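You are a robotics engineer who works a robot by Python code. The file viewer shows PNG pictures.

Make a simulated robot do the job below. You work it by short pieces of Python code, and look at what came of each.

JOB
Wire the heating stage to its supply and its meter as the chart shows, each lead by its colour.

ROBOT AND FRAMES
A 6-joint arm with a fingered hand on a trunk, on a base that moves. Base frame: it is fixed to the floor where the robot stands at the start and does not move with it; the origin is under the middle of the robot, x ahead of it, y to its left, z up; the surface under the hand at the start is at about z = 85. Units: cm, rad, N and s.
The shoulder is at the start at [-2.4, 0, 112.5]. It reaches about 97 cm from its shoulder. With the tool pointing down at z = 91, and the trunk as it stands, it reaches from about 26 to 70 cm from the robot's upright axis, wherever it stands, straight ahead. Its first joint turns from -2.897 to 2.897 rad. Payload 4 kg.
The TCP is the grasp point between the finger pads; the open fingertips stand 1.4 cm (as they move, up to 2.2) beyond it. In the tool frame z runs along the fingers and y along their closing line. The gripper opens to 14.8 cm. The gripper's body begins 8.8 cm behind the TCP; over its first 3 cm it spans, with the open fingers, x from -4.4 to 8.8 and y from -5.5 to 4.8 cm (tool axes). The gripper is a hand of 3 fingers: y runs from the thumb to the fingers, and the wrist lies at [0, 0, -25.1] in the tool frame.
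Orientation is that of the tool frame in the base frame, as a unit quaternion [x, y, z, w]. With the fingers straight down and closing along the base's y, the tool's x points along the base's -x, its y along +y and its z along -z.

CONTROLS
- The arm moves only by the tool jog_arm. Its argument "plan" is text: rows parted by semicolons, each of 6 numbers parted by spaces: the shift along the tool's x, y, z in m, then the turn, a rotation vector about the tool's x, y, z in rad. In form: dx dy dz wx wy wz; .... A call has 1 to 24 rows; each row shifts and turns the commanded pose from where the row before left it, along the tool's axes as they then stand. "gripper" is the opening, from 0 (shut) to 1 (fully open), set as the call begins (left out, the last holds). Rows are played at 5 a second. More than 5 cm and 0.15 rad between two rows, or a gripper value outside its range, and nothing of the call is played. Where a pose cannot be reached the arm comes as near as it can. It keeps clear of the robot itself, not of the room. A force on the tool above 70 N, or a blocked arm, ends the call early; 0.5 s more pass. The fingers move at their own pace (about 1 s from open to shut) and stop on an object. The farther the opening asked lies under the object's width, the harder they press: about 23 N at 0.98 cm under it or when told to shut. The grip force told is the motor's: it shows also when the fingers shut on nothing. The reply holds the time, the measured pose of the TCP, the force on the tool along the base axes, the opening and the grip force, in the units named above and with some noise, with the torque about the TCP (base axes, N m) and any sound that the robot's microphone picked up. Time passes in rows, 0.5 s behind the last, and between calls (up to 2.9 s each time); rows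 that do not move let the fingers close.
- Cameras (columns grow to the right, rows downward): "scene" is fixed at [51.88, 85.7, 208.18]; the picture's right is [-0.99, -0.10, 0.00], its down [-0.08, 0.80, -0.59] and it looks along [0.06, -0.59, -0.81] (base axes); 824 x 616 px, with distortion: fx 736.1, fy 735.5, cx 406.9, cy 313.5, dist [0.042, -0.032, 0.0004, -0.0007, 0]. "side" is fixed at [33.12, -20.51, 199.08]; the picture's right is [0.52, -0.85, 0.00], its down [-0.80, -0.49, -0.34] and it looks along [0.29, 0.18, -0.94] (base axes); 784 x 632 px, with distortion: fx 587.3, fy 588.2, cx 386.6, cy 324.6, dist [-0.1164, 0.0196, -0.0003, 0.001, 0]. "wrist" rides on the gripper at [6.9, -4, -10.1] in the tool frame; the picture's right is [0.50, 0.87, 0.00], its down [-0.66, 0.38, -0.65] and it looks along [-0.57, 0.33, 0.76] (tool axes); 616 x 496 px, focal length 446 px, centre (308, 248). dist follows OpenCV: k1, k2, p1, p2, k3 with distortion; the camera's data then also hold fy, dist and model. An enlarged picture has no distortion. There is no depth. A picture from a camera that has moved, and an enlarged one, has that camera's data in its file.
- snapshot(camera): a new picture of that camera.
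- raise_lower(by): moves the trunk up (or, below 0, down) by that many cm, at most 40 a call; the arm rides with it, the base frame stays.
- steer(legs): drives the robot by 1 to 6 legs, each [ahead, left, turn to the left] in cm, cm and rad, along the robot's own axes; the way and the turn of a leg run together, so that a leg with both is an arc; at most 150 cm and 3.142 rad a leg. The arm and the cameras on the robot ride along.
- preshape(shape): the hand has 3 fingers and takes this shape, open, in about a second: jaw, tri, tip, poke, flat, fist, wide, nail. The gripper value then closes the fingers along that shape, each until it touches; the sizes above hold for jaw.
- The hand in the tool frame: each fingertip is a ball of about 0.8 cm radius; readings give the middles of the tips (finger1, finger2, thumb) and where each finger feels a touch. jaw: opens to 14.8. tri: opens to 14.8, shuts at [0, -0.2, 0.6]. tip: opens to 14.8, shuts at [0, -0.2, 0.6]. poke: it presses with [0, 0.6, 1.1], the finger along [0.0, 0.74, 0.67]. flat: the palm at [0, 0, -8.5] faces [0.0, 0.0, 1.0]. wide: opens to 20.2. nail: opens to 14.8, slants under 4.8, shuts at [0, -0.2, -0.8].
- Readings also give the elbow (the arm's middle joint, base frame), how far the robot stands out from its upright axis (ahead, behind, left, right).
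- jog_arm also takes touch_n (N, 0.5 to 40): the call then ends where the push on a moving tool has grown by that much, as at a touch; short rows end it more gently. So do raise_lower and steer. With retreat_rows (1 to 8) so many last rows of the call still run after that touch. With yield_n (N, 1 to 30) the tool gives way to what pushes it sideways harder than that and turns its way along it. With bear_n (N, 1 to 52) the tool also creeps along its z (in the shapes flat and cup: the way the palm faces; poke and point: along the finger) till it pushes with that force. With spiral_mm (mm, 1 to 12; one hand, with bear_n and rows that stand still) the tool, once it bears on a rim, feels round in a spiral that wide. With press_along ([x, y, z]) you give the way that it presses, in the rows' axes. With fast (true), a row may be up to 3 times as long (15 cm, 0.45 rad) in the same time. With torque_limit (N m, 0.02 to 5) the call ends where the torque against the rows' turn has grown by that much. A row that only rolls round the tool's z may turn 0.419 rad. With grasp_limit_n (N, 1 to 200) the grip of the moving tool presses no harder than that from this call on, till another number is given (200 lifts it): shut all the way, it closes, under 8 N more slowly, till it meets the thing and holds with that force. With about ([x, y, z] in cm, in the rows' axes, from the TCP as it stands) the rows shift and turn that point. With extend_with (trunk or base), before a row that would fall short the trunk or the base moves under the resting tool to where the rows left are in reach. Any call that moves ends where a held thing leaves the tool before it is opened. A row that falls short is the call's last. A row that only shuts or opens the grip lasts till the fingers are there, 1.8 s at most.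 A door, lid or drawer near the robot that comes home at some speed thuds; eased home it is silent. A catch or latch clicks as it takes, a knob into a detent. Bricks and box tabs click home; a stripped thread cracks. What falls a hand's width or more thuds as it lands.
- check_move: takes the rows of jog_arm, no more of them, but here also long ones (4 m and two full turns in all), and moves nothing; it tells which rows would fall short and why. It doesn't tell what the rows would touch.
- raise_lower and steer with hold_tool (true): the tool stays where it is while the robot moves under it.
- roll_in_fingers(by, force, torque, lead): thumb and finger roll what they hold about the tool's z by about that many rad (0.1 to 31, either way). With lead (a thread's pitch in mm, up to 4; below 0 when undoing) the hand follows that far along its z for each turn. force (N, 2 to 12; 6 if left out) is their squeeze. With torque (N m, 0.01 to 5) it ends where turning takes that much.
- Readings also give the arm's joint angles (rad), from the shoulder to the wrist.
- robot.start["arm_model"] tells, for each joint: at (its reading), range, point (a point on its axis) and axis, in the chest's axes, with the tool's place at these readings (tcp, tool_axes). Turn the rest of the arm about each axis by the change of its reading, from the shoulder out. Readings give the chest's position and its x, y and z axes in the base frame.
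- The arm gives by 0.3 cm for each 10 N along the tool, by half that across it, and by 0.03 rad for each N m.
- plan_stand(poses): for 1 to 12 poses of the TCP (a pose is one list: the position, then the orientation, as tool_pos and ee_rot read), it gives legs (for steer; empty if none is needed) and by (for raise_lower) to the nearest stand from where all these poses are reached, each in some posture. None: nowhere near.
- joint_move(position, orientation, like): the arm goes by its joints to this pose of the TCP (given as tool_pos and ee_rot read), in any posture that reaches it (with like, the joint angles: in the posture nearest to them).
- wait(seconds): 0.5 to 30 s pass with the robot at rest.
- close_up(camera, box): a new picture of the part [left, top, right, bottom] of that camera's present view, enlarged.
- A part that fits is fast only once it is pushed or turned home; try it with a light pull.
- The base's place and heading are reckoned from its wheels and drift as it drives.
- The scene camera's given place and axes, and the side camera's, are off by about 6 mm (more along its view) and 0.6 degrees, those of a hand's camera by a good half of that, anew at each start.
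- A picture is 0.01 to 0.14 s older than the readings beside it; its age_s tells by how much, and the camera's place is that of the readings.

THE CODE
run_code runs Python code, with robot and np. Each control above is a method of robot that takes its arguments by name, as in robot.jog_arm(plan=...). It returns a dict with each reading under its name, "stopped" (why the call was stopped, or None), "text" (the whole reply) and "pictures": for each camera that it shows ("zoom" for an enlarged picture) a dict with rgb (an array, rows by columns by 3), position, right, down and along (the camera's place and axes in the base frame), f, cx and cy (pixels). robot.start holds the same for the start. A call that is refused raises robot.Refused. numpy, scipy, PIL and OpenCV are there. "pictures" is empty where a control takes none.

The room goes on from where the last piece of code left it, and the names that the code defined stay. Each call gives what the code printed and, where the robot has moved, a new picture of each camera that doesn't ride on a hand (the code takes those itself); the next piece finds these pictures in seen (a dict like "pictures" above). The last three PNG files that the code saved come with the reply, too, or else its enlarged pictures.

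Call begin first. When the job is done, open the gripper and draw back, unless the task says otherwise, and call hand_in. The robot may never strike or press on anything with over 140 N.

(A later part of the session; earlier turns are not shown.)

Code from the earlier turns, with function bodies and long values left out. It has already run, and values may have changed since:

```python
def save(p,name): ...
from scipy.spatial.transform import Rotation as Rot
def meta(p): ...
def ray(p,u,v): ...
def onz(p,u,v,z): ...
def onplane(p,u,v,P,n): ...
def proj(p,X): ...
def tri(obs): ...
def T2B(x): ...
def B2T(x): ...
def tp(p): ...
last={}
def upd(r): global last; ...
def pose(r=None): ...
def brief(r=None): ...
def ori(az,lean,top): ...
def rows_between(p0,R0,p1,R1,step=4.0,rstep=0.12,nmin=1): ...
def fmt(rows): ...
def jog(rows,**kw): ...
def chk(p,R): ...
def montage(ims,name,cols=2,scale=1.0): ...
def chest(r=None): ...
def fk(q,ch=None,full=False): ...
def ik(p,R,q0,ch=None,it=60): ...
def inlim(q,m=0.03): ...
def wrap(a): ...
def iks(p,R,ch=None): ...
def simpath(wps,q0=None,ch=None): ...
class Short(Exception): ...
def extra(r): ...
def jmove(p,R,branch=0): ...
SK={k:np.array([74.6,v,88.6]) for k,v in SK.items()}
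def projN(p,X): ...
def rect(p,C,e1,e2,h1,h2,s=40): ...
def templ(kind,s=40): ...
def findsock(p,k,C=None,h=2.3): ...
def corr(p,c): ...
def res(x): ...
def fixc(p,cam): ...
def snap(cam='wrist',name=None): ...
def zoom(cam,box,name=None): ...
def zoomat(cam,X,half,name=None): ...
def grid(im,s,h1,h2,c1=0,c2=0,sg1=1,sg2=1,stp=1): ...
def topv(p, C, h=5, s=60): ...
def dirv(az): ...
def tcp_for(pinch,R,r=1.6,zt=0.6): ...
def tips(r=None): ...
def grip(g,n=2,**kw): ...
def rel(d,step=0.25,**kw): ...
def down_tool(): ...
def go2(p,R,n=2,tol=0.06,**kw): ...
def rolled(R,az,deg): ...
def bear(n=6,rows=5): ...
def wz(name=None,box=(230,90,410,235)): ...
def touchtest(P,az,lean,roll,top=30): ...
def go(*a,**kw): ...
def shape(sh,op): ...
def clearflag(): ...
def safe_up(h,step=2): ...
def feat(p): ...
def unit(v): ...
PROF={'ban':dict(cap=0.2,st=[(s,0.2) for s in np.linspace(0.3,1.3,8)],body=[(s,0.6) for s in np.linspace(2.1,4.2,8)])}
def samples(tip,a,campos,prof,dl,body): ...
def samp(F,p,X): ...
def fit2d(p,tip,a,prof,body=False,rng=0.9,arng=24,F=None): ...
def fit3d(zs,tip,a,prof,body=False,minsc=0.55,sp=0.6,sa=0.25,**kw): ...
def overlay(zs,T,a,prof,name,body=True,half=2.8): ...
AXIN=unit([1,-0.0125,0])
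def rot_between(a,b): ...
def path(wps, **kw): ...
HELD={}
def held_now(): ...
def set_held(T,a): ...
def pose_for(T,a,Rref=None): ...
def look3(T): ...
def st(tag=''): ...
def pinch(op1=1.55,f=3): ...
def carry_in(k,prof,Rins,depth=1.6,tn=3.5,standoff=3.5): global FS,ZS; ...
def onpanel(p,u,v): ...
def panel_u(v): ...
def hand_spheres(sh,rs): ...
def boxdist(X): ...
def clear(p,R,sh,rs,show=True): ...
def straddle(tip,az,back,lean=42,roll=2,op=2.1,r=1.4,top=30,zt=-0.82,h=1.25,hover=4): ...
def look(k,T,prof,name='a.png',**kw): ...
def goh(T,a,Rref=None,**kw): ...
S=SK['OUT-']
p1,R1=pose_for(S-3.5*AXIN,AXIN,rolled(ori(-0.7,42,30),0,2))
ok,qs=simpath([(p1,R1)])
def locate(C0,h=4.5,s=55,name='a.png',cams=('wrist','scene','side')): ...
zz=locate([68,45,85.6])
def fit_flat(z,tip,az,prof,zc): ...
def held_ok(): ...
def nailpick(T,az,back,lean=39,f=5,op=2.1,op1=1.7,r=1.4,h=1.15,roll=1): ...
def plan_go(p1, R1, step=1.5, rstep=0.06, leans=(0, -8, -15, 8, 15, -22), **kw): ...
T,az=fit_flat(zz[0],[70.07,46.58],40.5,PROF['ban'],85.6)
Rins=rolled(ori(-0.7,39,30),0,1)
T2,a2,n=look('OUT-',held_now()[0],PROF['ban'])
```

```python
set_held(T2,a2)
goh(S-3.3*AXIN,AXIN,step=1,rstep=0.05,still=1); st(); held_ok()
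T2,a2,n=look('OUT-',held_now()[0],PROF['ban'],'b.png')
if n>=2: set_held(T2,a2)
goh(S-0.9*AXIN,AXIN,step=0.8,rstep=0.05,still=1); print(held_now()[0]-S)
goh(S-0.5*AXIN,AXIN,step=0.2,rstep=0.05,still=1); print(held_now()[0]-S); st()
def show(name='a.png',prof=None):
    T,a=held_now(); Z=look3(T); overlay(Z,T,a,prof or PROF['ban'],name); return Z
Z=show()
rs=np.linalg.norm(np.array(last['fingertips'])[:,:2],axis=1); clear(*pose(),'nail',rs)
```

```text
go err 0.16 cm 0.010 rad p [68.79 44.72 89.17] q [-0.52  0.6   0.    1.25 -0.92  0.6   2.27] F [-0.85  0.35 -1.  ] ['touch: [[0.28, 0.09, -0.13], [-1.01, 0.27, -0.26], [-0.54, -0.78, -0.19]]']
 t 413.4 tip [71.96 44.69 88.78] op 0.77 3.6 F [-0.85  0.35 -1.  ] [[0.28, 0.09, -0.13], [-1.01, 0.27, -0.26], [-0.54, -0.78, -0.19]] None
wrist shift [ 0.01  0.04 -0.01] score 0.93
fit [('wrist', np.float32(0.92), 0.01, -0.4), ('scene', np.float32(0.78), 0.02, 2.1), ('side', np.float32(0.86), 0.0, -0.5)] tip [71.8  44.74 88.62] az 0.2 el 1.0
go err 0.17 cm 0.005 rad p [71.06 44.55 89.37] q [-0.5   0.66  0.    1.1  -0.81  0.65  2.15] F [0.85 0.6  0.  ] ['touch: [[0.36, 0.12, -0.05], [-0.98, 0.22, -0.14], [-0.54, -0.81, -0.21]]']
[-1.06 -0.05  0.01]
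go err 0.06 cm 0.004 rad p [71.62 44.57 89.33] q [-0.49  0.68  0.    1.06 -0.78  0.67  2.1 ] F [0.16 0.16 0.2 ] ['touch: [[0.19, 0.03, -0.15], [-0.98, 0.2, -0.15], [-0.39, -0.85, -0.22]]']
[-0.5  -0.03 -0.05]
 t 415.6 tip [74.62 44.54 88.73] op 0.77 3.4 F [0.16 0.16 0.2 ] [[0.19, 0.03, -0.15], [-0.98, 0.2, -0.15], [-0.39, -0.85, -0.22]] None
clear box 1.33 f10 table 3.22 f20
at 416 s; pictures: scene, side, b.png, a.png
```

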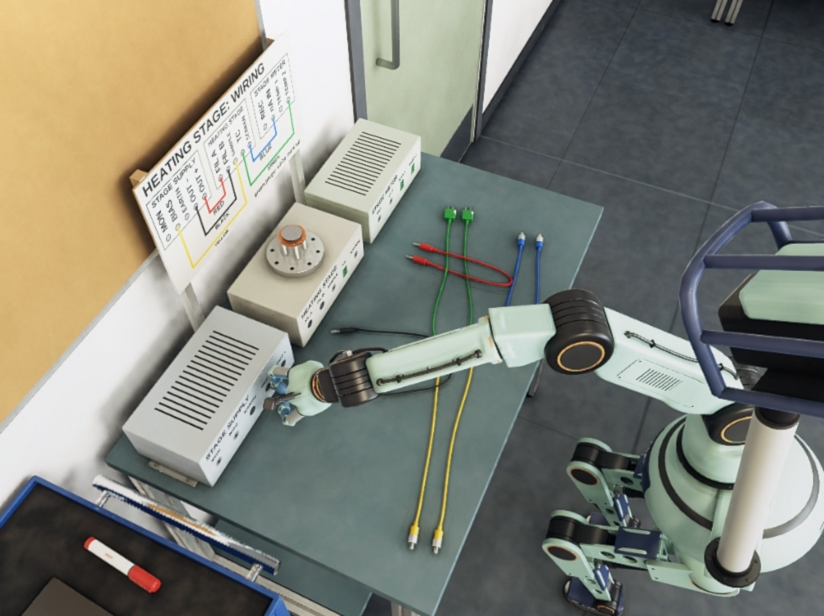

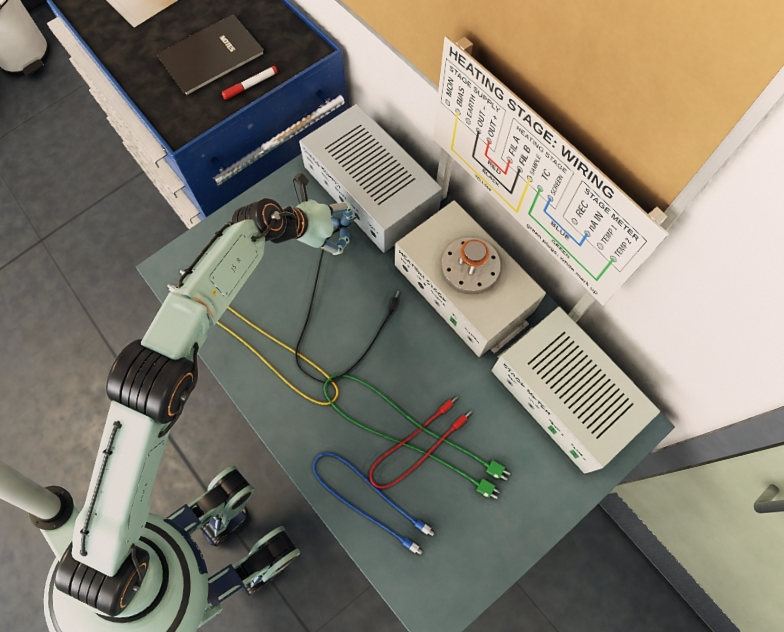

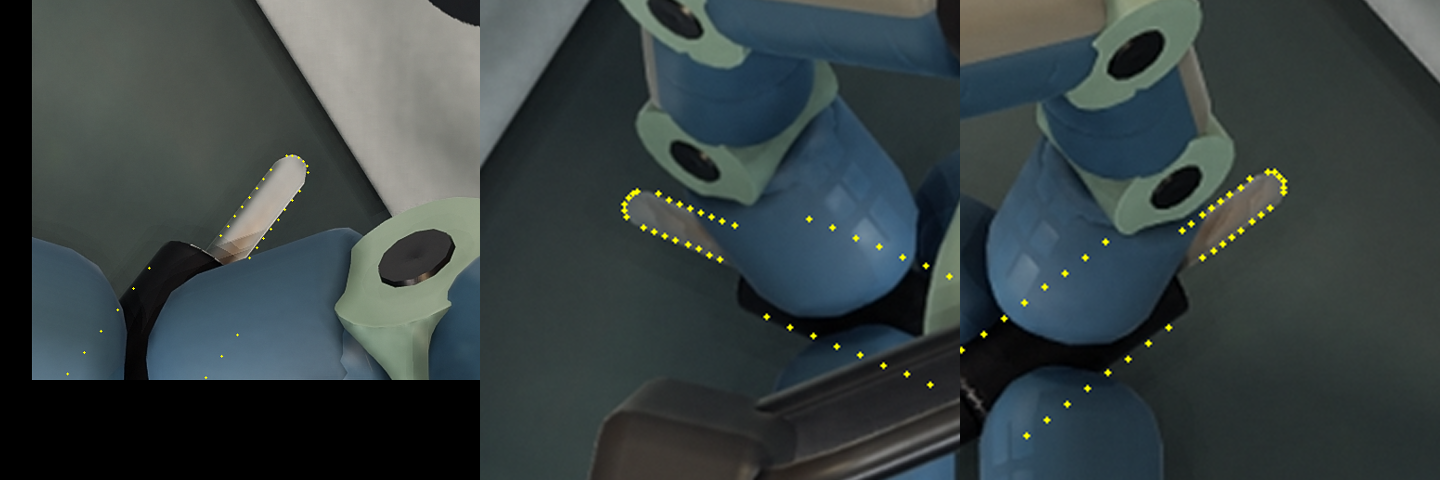

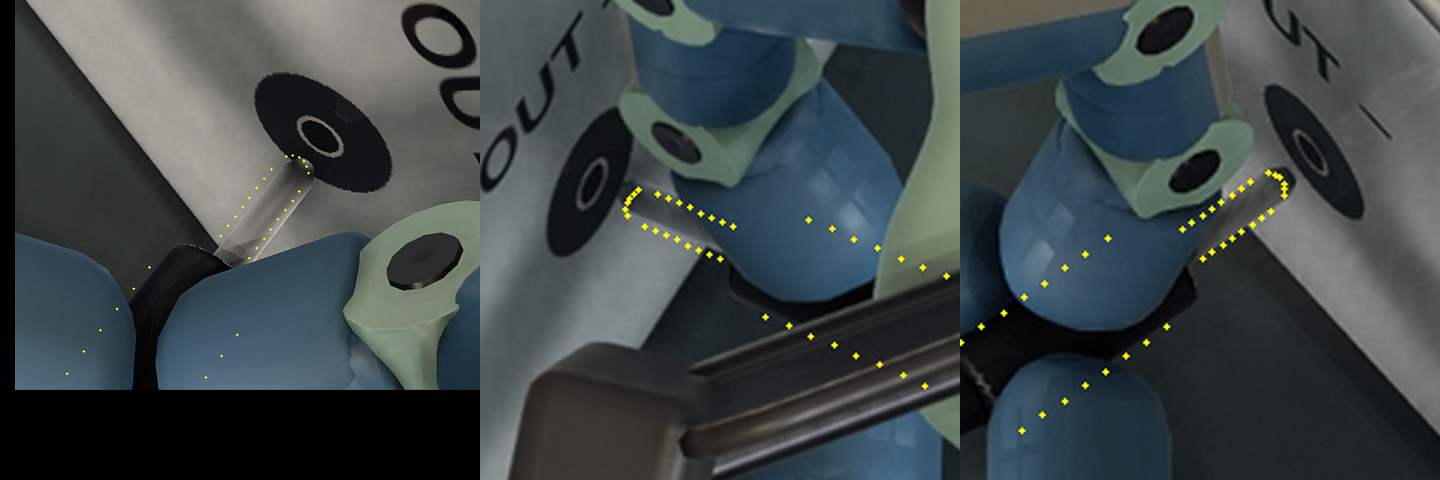

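```python
def push(d,tn,step=0.12):
    p,R=pose(); r=jog(rows_between(p,R,p+d*AXIN,R,step),touch_n=tn); st('push'); return r
push(1.3,3); print(held_now()[0]-S,extra(last))
Z=show()
```

```text
push t 418.5 tip [75.65 44.68 88.67] op 0.7 5.0 F [-0.63 -1.58  0.1 ] [[0.06, 0.11, -0.31], [-0.9, 0.2, -0.07], [-0.41, -0.83, -0.21]] stopped in row 11: the force on the tool changed by as much as was asked; the commanded pose now lies on the row's line, as far along as the tool got
[ 0.53  0.11 -0.11] ['touch: [[0.06, 0.11, -0.31], [-0.9, 0.2, -0.07], [-0.41, -0.83, -0.21]]', "stopped in row 11: the force on the tool changed by as much as was asked; the commanded pose now lies on the row's line, as far along as the tool got"]
at 419 s; pictures: scene, side, a.png
```

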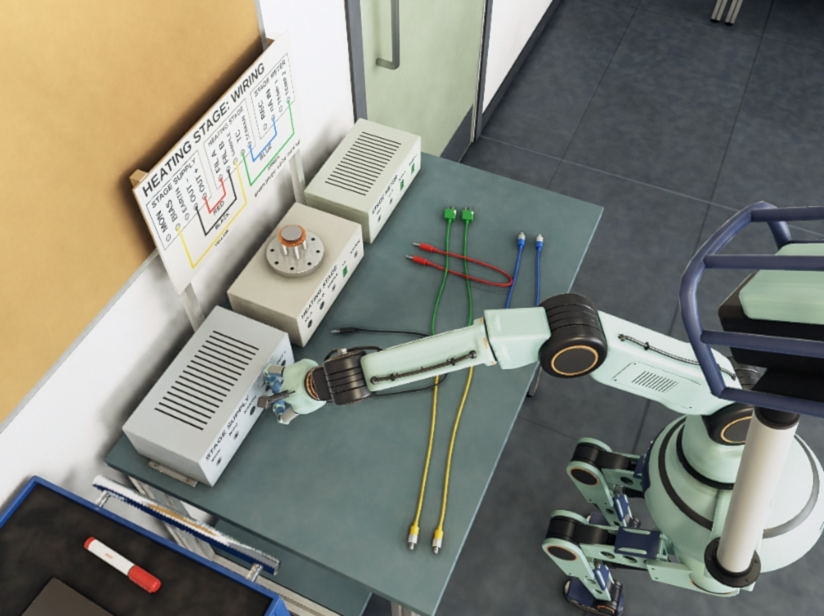

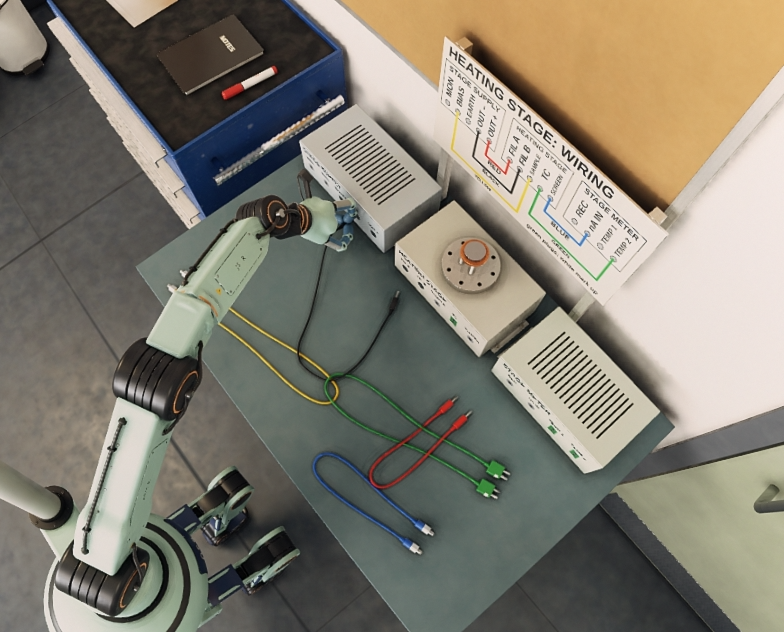

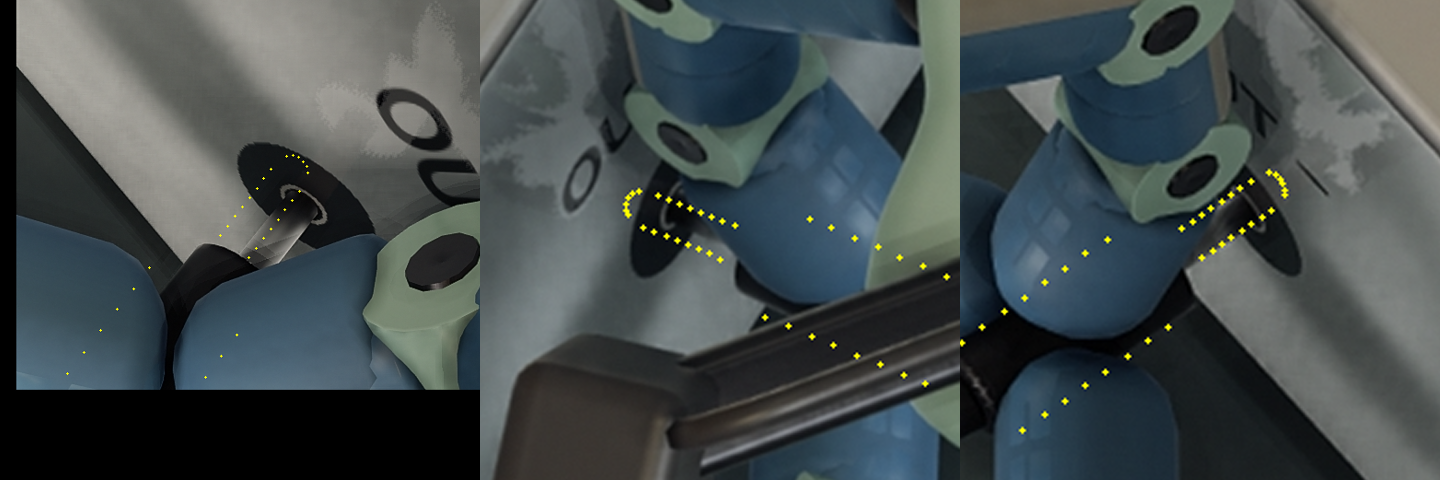

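```python
p,R=pose()
r=jog(rows_between(p,R,p+0.45*AXIN+[0,-0.08,0.08],R,0.08),touch_n=8); st(); print(held_now()[0]-S,extra(last))
upd(robot.wait(seconds=0.5)); st()
Z=show()
```

```text
t 419.9 tip [75.98 44.56 88.83] op 0.75 5.2 F [-4.4   0.22  0.1 ] [[0.07, 0.14, -0.29], [-0.99, 0.04, -0.24], [-0.51, -0.84, -0.15]] None
[ 0.87 -0.01  0.05] ['touch: [[0.07, 0.14, -0.29], [-0.99, 0.04, -0.24], [-0.51, -0.84, -0.15]]']
 t 420.4 tip [75.99 44.55 88.83] op 0.75 4.8 F [-4.4   0.01 -0.06] [[0.01, 0.12, -0.29], [-1.02, 0.1, -0.23], [-0.5, -0.84, -0.17]] None
at 420 s; pictures: scene, side, a.png
```

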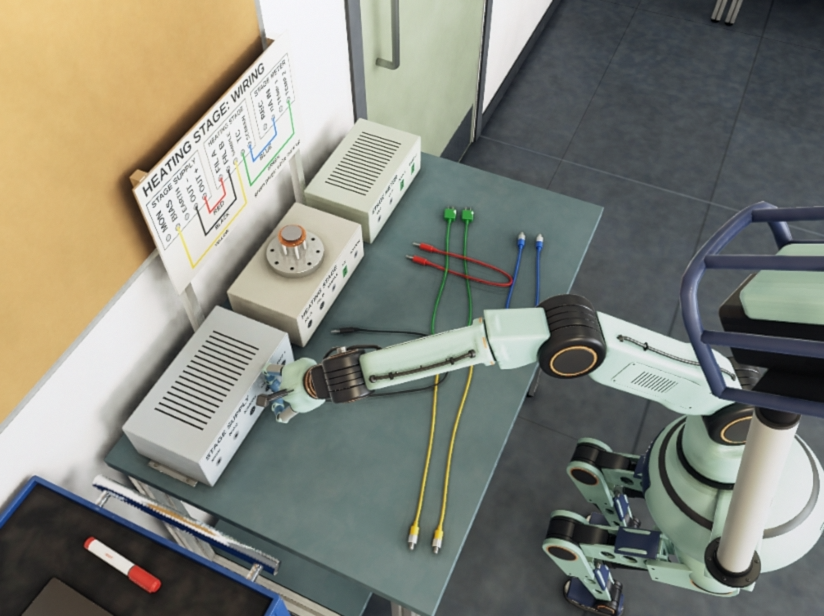

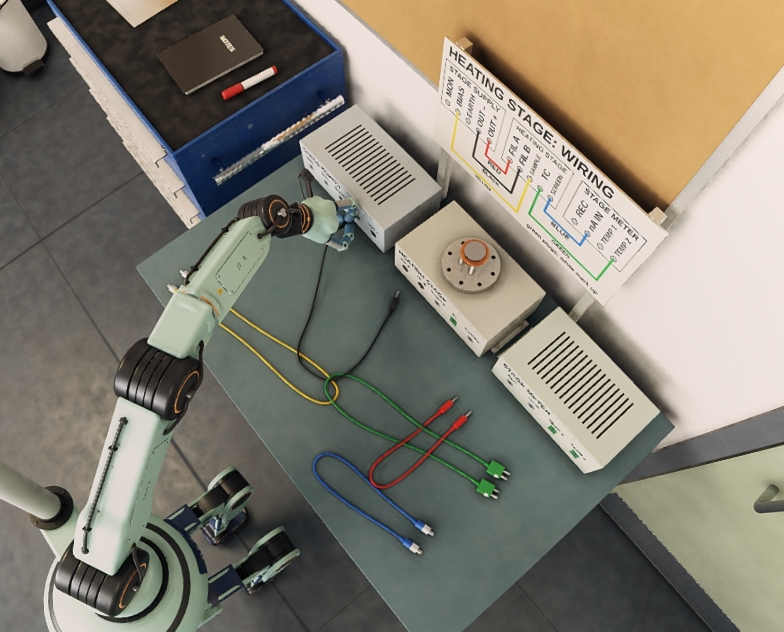

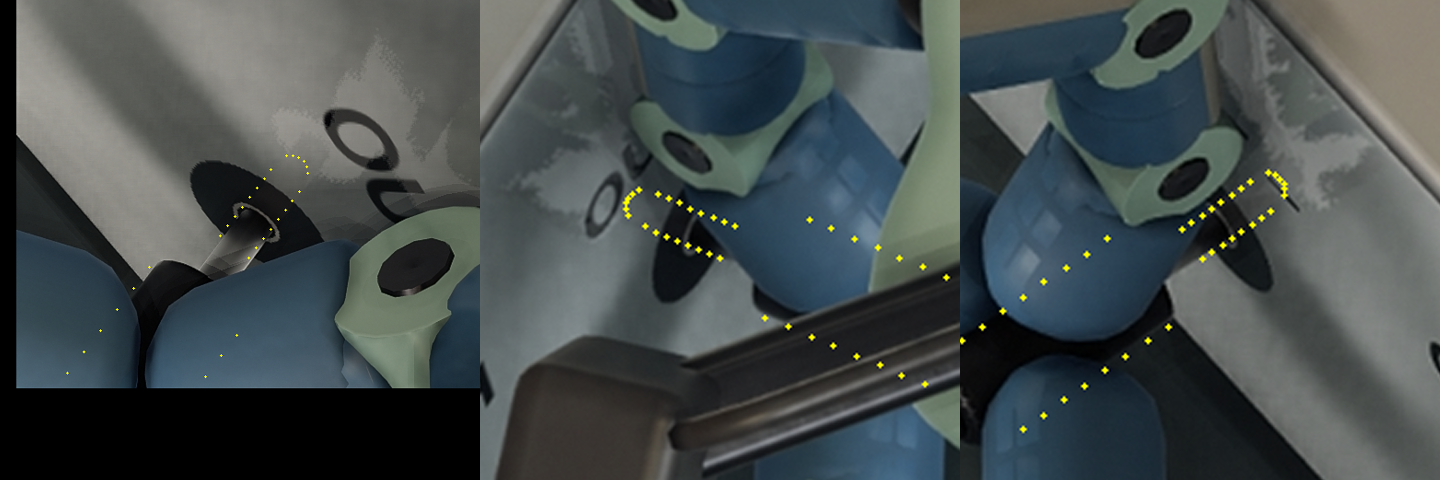

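```python
def lean_of(R): return np.degrees(np.arccos(-R[2,2]))
def pivot(deg,c=(-0.7,-0.4,-0.3),shift=(0,0,0),n=6,**kw):
    p,R=pose(); c=np.array(c); C=p+R@c; ax=unit(np.cross(AXIN,[0,0,1]))
    wps=[]
    for i in range(1,n+1):
        R2=Rot.from_rotvec(ax*np.radians(deg)*i/n).as_matrix()@R; wps.append((C+np.array(shift)*i/n-R2@c,R2,5,1))
    ok,qs=simpath([(w[0],w[1]) for w in wps]); print('pivot',ok,qs[-1],'lean',lean_of(wps[-1][1])); assert ok
    return path(wps,**kw)
print(lean_of(pose()[1]))
pivot(9,n=8); upd(robot.wait(seconds=0.5)); st(); print(last['fingertips'])
HELD0=dict(HELD); set_held(S+0.6*AXIN,AXIN); Z=show()
clear(*pose(),'nail',1.65)
```

```text
42.86290176258324
pivot True [-0.5   0.67  0.    1.17 -1.14  0.56  2.46] lean 51.8434086743376
 t 422.8 tip [76.11 44.37 89.24] op 0.7 3.3 F [-0.81 -0.17 -0.71] [None, [-0.85, 0.16, -0.17], [-0.44, -0.89, -0.25]] None
[[0.56, 0.26, -0.95], [-1.05, 0.81, -0.77], [-0.01, -1.35, -0.81]]
clear box -0.14 f10 table 2.80 f20
at 423 s; pictures: scene, side, a.png
```

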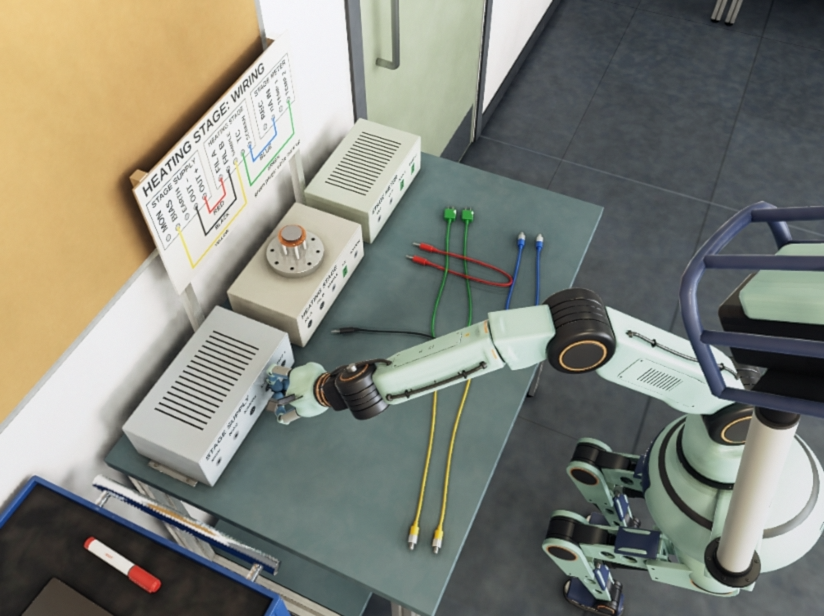

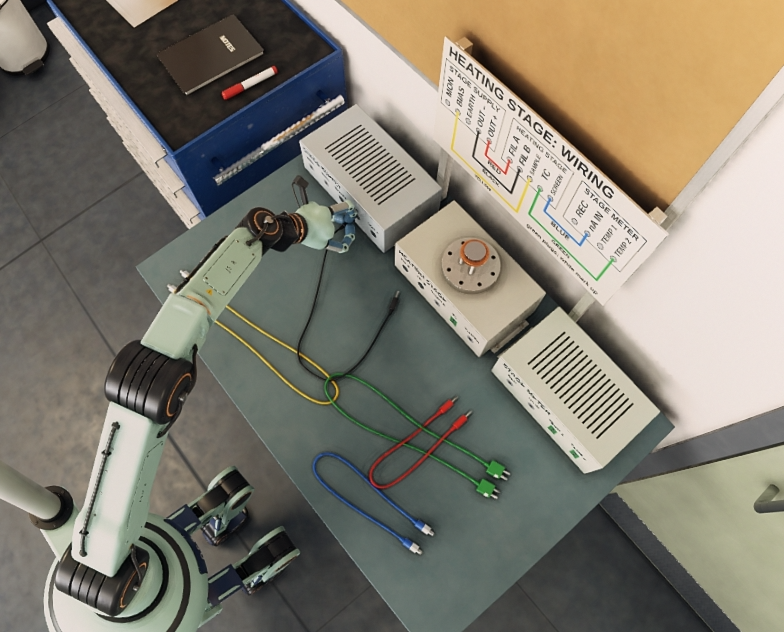

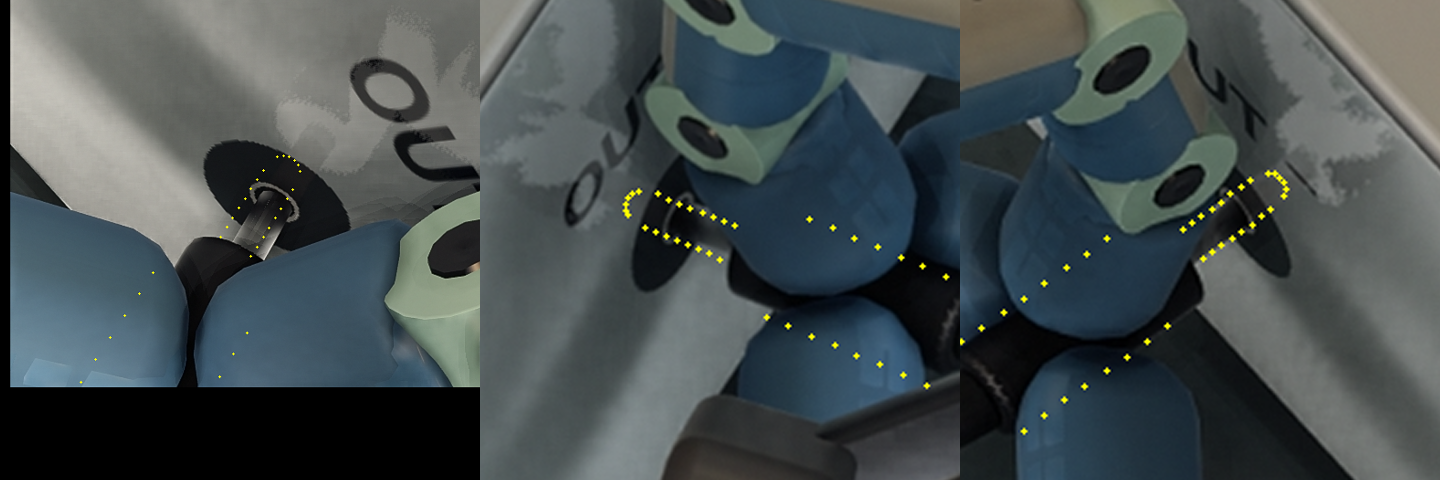

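```python
pivot(5,n=4); clear(*pose(),'nail',1.6)
p,R=pose()
r=jog(rows_between(p,R,p-0.9*AXIN,R,0.3)+[np.zeros(6)]*2,gripper=1.7/14.8); print(r['stopped'],r['opening'],r['fingertips'],r.get('touch'),B2T(r['mean force']))
set_held(S+0.7*AXIN,AXIN); Z=show(); print(tips()-S)
```

```text
pivot True [-0.5   0.66  0.    1.25 -1.41  0.53  2.73] lean 56.57886018315304
clear box 0.45 f10 table 2.70 f20
None 1.68 [[1.34, 0.81, -0.86], [-1.38, 0.84, -0.82], [0.0, -1.71, -0.8]] None [ 0.34  0.07 -0.49]
[[-2.96 -0.21  2.66]
 [-4.33 -1.38  0.62]
 [-4.08  1.5   0.67]]
at 425 s; pictures: scene, side, a.png
```

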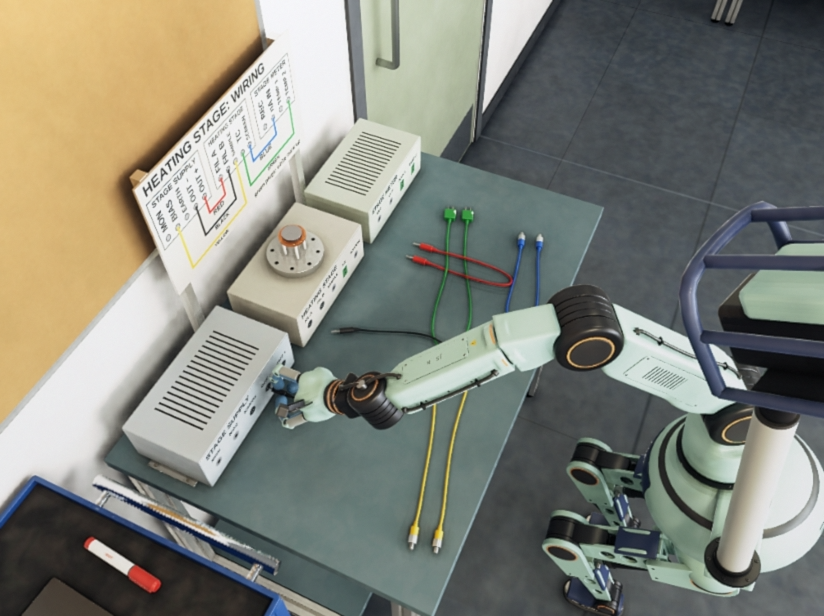

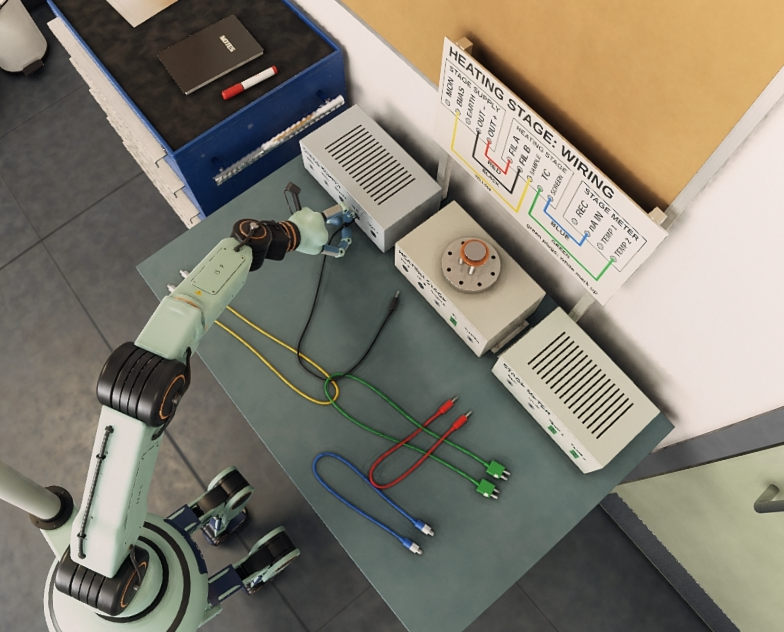

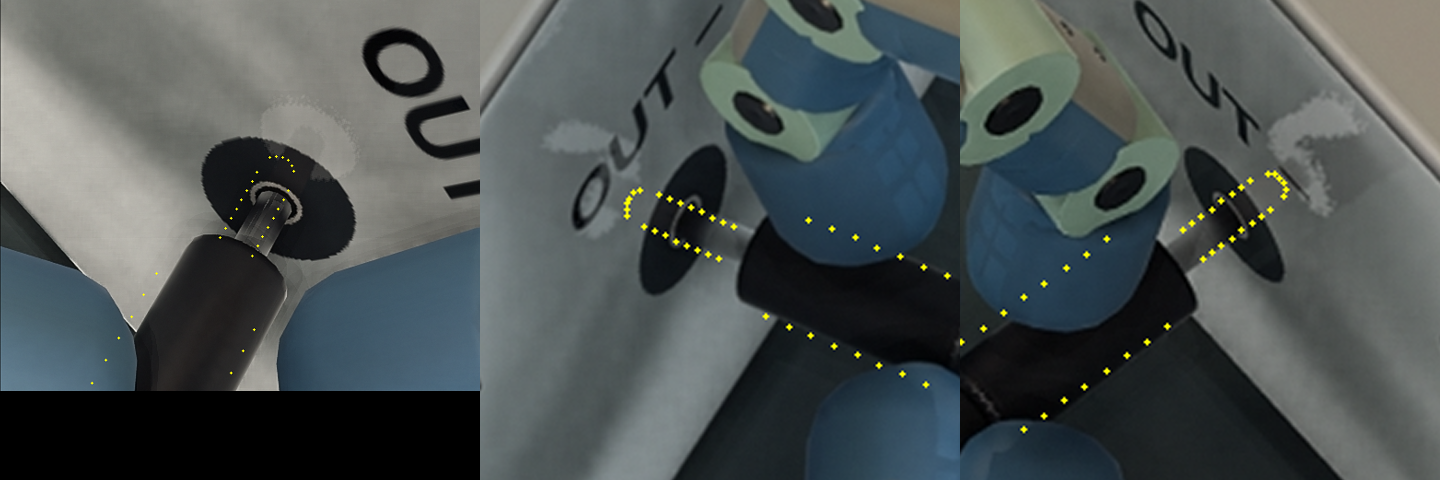

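```python
R=ori(-0.7,55,30)
pt=tcp_for(S-4.3*AXIN+[0,-0.05,-0.05],R,1.15,-0.82)
go2(pt,R,step=0.4,rstep=0.03)
grip(0,6,grasp_limit_n=12); print(tips()-S)
Z0=show(None)
p0=pose()[0]
for i in range(3):
    r=push(0.5,14,0.1); upd(robot.wait(seconds=0.5)); print(pose()[0]-p0,B2T(last['mean force']),extra(r))
    if r['stopped']: break
print(tips()-S)
set_held(S+1.75*AXIN,AXIN); Z=show()
```

```text
go2 err [-0.04  0.02 -0.07] ang 0.008 F [ 0.82 -1.2   0.  ] []
grip 0.86 9.4 [[1.03, 0.53, -0.88], [-1.12, 0.61, -0.75], [0.01, -1.21, -0.77]] F [-0.77 -0.16  1.14] ['touch: [[0.47, 0.37, -0.09], [-0.59, 0.23, -0.32], [-0.18, -0.71, -0.1]]']
[[-3.44  0.03  1.4 ]
 [-4.4  -1.09 -0.17]
 [-4.34  1.05 -0.09]]
push t 431.4 tip [75.9  45.05 87.63] op 0.87 11.9 F [-7.21  0.12  1.1 ] [[0.55, 0.24, -0.25], [-0.67, 0.23, -0.23], [-0.19, -0.71, -0.31]] None
[ 0.43  0.14 -0.05] [-5.64 -0.16  1.55] ['touch: [[0.55, 0.24, -0.25], [-0.67, 0.23, -0.23], [-0.19, -0.71, -0.31]]']
push t 433.4 tip [76.1  44.92 87.93] op 0.88 12.3 F [-12.68  -1.81   2.7 ] [[0.53, 0.31, -0.25], [-0.72, 0.19, -0.3], [-0.1, -0.65, -0.31]] None
[0.66 0.02 0.2 ] [-11.75  -1.66   2.59] ['touch: [[0.53, 0.31, -0.25], [-0.72, 0.19, -0.3], [-0.1, -0.65, -0.31]]']
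push t 435.2 tip [76.58 45.14 87.95] op 0.92 11.9 F [-12.77  -2.79   5.8 ] [[0.46, 0.25, -0.26], [-0.75, 0.19, -0.33], [-0.21, -0.63, -0.27]] None
[1.11 0.05 0.32] [-13.58  -2.41   5.71] ['touch: [[0.46, 0.25, -0.26], [-0.75, 0.19, -0.33], [-0.21, -0.63, -0.27]]']
[[-2.33  0.09  1.72]
 [-3.39 -1.    0.1 ]
 [-3.4   1.13  0.27]]
at 436 s; pictures: scene, side, a.png
```

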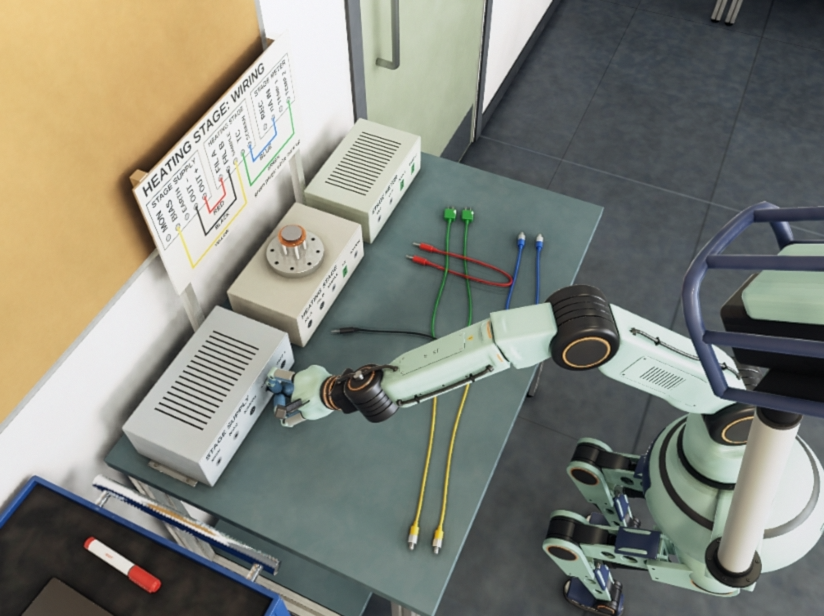

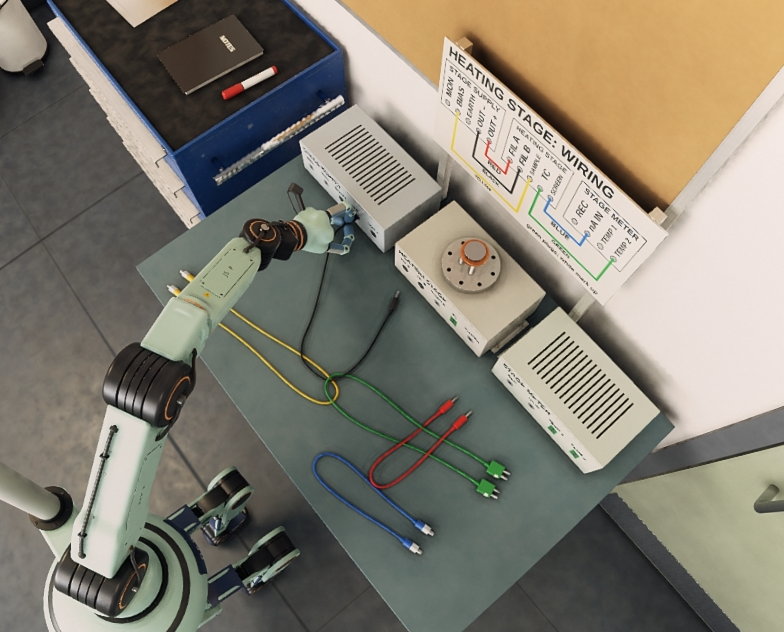

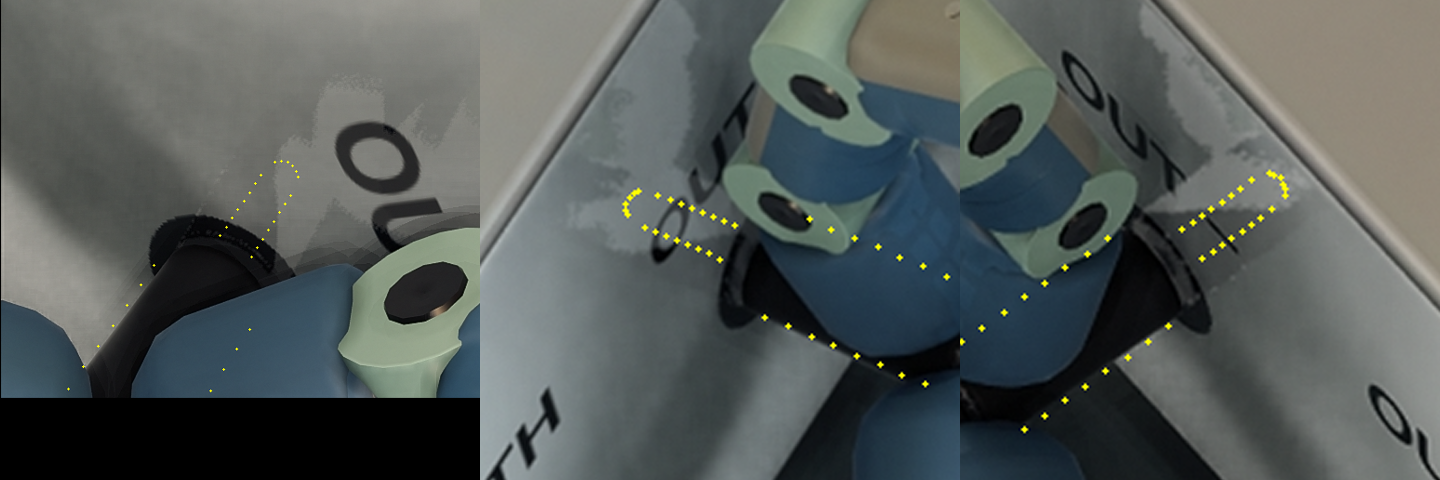

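```python
for i in range(2):
    r=push(0.25,10,0.08); upd(robot.wait(seconds=0.5)); print(pose()[0]-p0,B2T(last['mean force']),extra(r))
    if B2T(last['mean force'])[0]<-19: break
def release(op=2.0,back=2.5):
    F=B2T(last.get('mean force',last['force'])); p,R=pose()
    jog(rows_between(p,R,p+F*0.022,R,0.2)+[np.zeros(6)])   # unload
    p,R=pose(); r=jog(rows_between(p,R,p-0.8*AXIN+[0,0,0.2],R,0.3)+[np.zeros(6)],gripper=op/14.8)
    p,R=pose(); path([(p-back*AXIN+[0,0,4.5],R,1.2,1)])
release()
set_held(S+1.75*AXIN,AXIN); Z=show()
```

```text
push t 437.0 tip [77.04 44.57 88.63] op 1.09 11.6 F [-16.19  -2.67   3.3 ] [[0.49, 0.23, -0.26], [-0.71, 0.21, -0.44], [-0.13, -0.65, -0.33]] None
[1.29 0.08 0.19] [-16.17  -2.72   3.3 ] ['touch: [[0.49, 0.23, -0.26], [-0.71, 0.21, -0.44], [-0.13, -0.65, -0.33]]']
push t 438.6 tip [77.08 44.5  88.59] op 1.2 12.1 F [-19.48  -2.61   2.1 ] [[0.37, 0.17, -0.41], [-0.82, 0.07, -0.46], [-0.18, -0.69, -0.53]] None
[1.33 0.01 0.16] [-20.53  -2.44   2.84] ['touch: [[0.37, 0.17, -0.41], [-0.82, 0.07, -0.46], [-0.18, -0.69, -0.53]]']
at 442 s; pictures: scene, side, a.png
```

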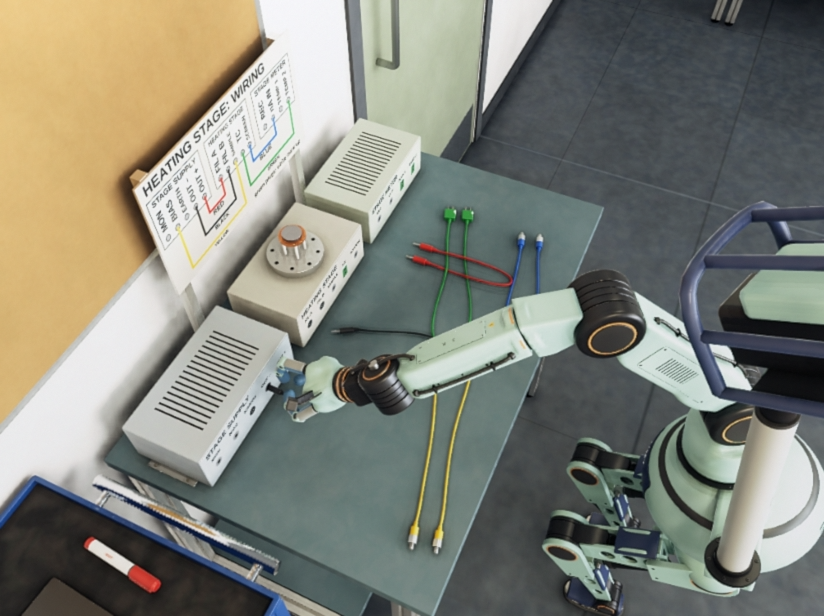

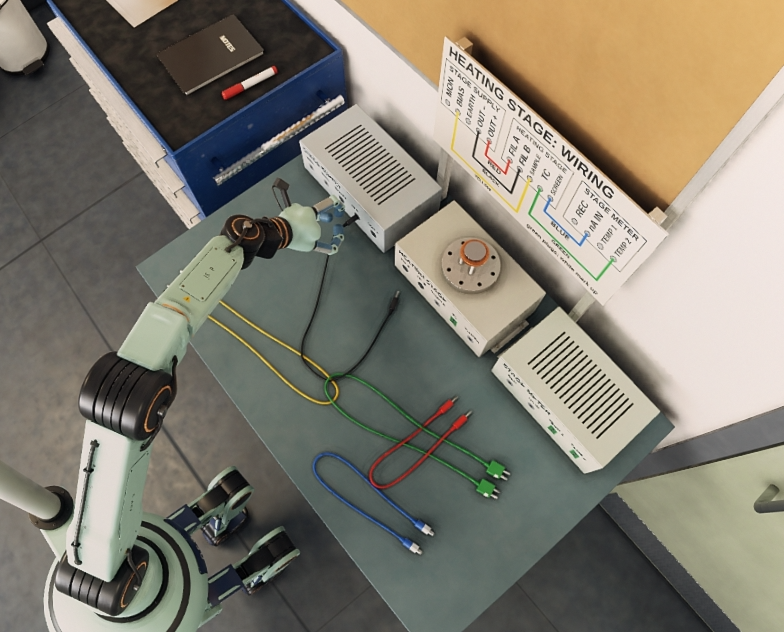

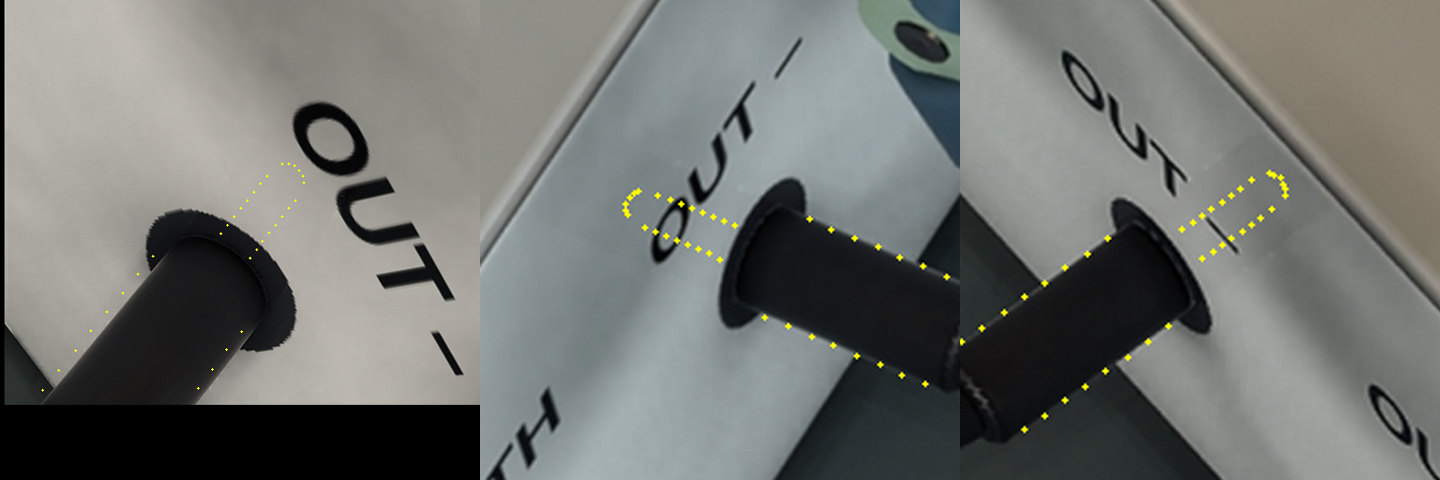

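```python
def travel(p,R,step=3,rstep=0.1): return plan_go(np.array(p,float),R,step,rstep)
rel([-3,0,3],step=2,quiet=True)
travel([63,24,95],ori(15,42,30))
grip(8/14.8,4,grasp_limit_n=200)
zz=locate([69,25.5,85.6])
```

```text
path rate 0.12 dl -8
grip 7.93 0.1 [[4.1, 2.36, 0.58], [-4.11, 2.42, 0.6], [0.04, -4.81, 0.62]] F [ 0.1  -0.23  0.09] []
at 448 s; pictures: scene, side, a.png
```

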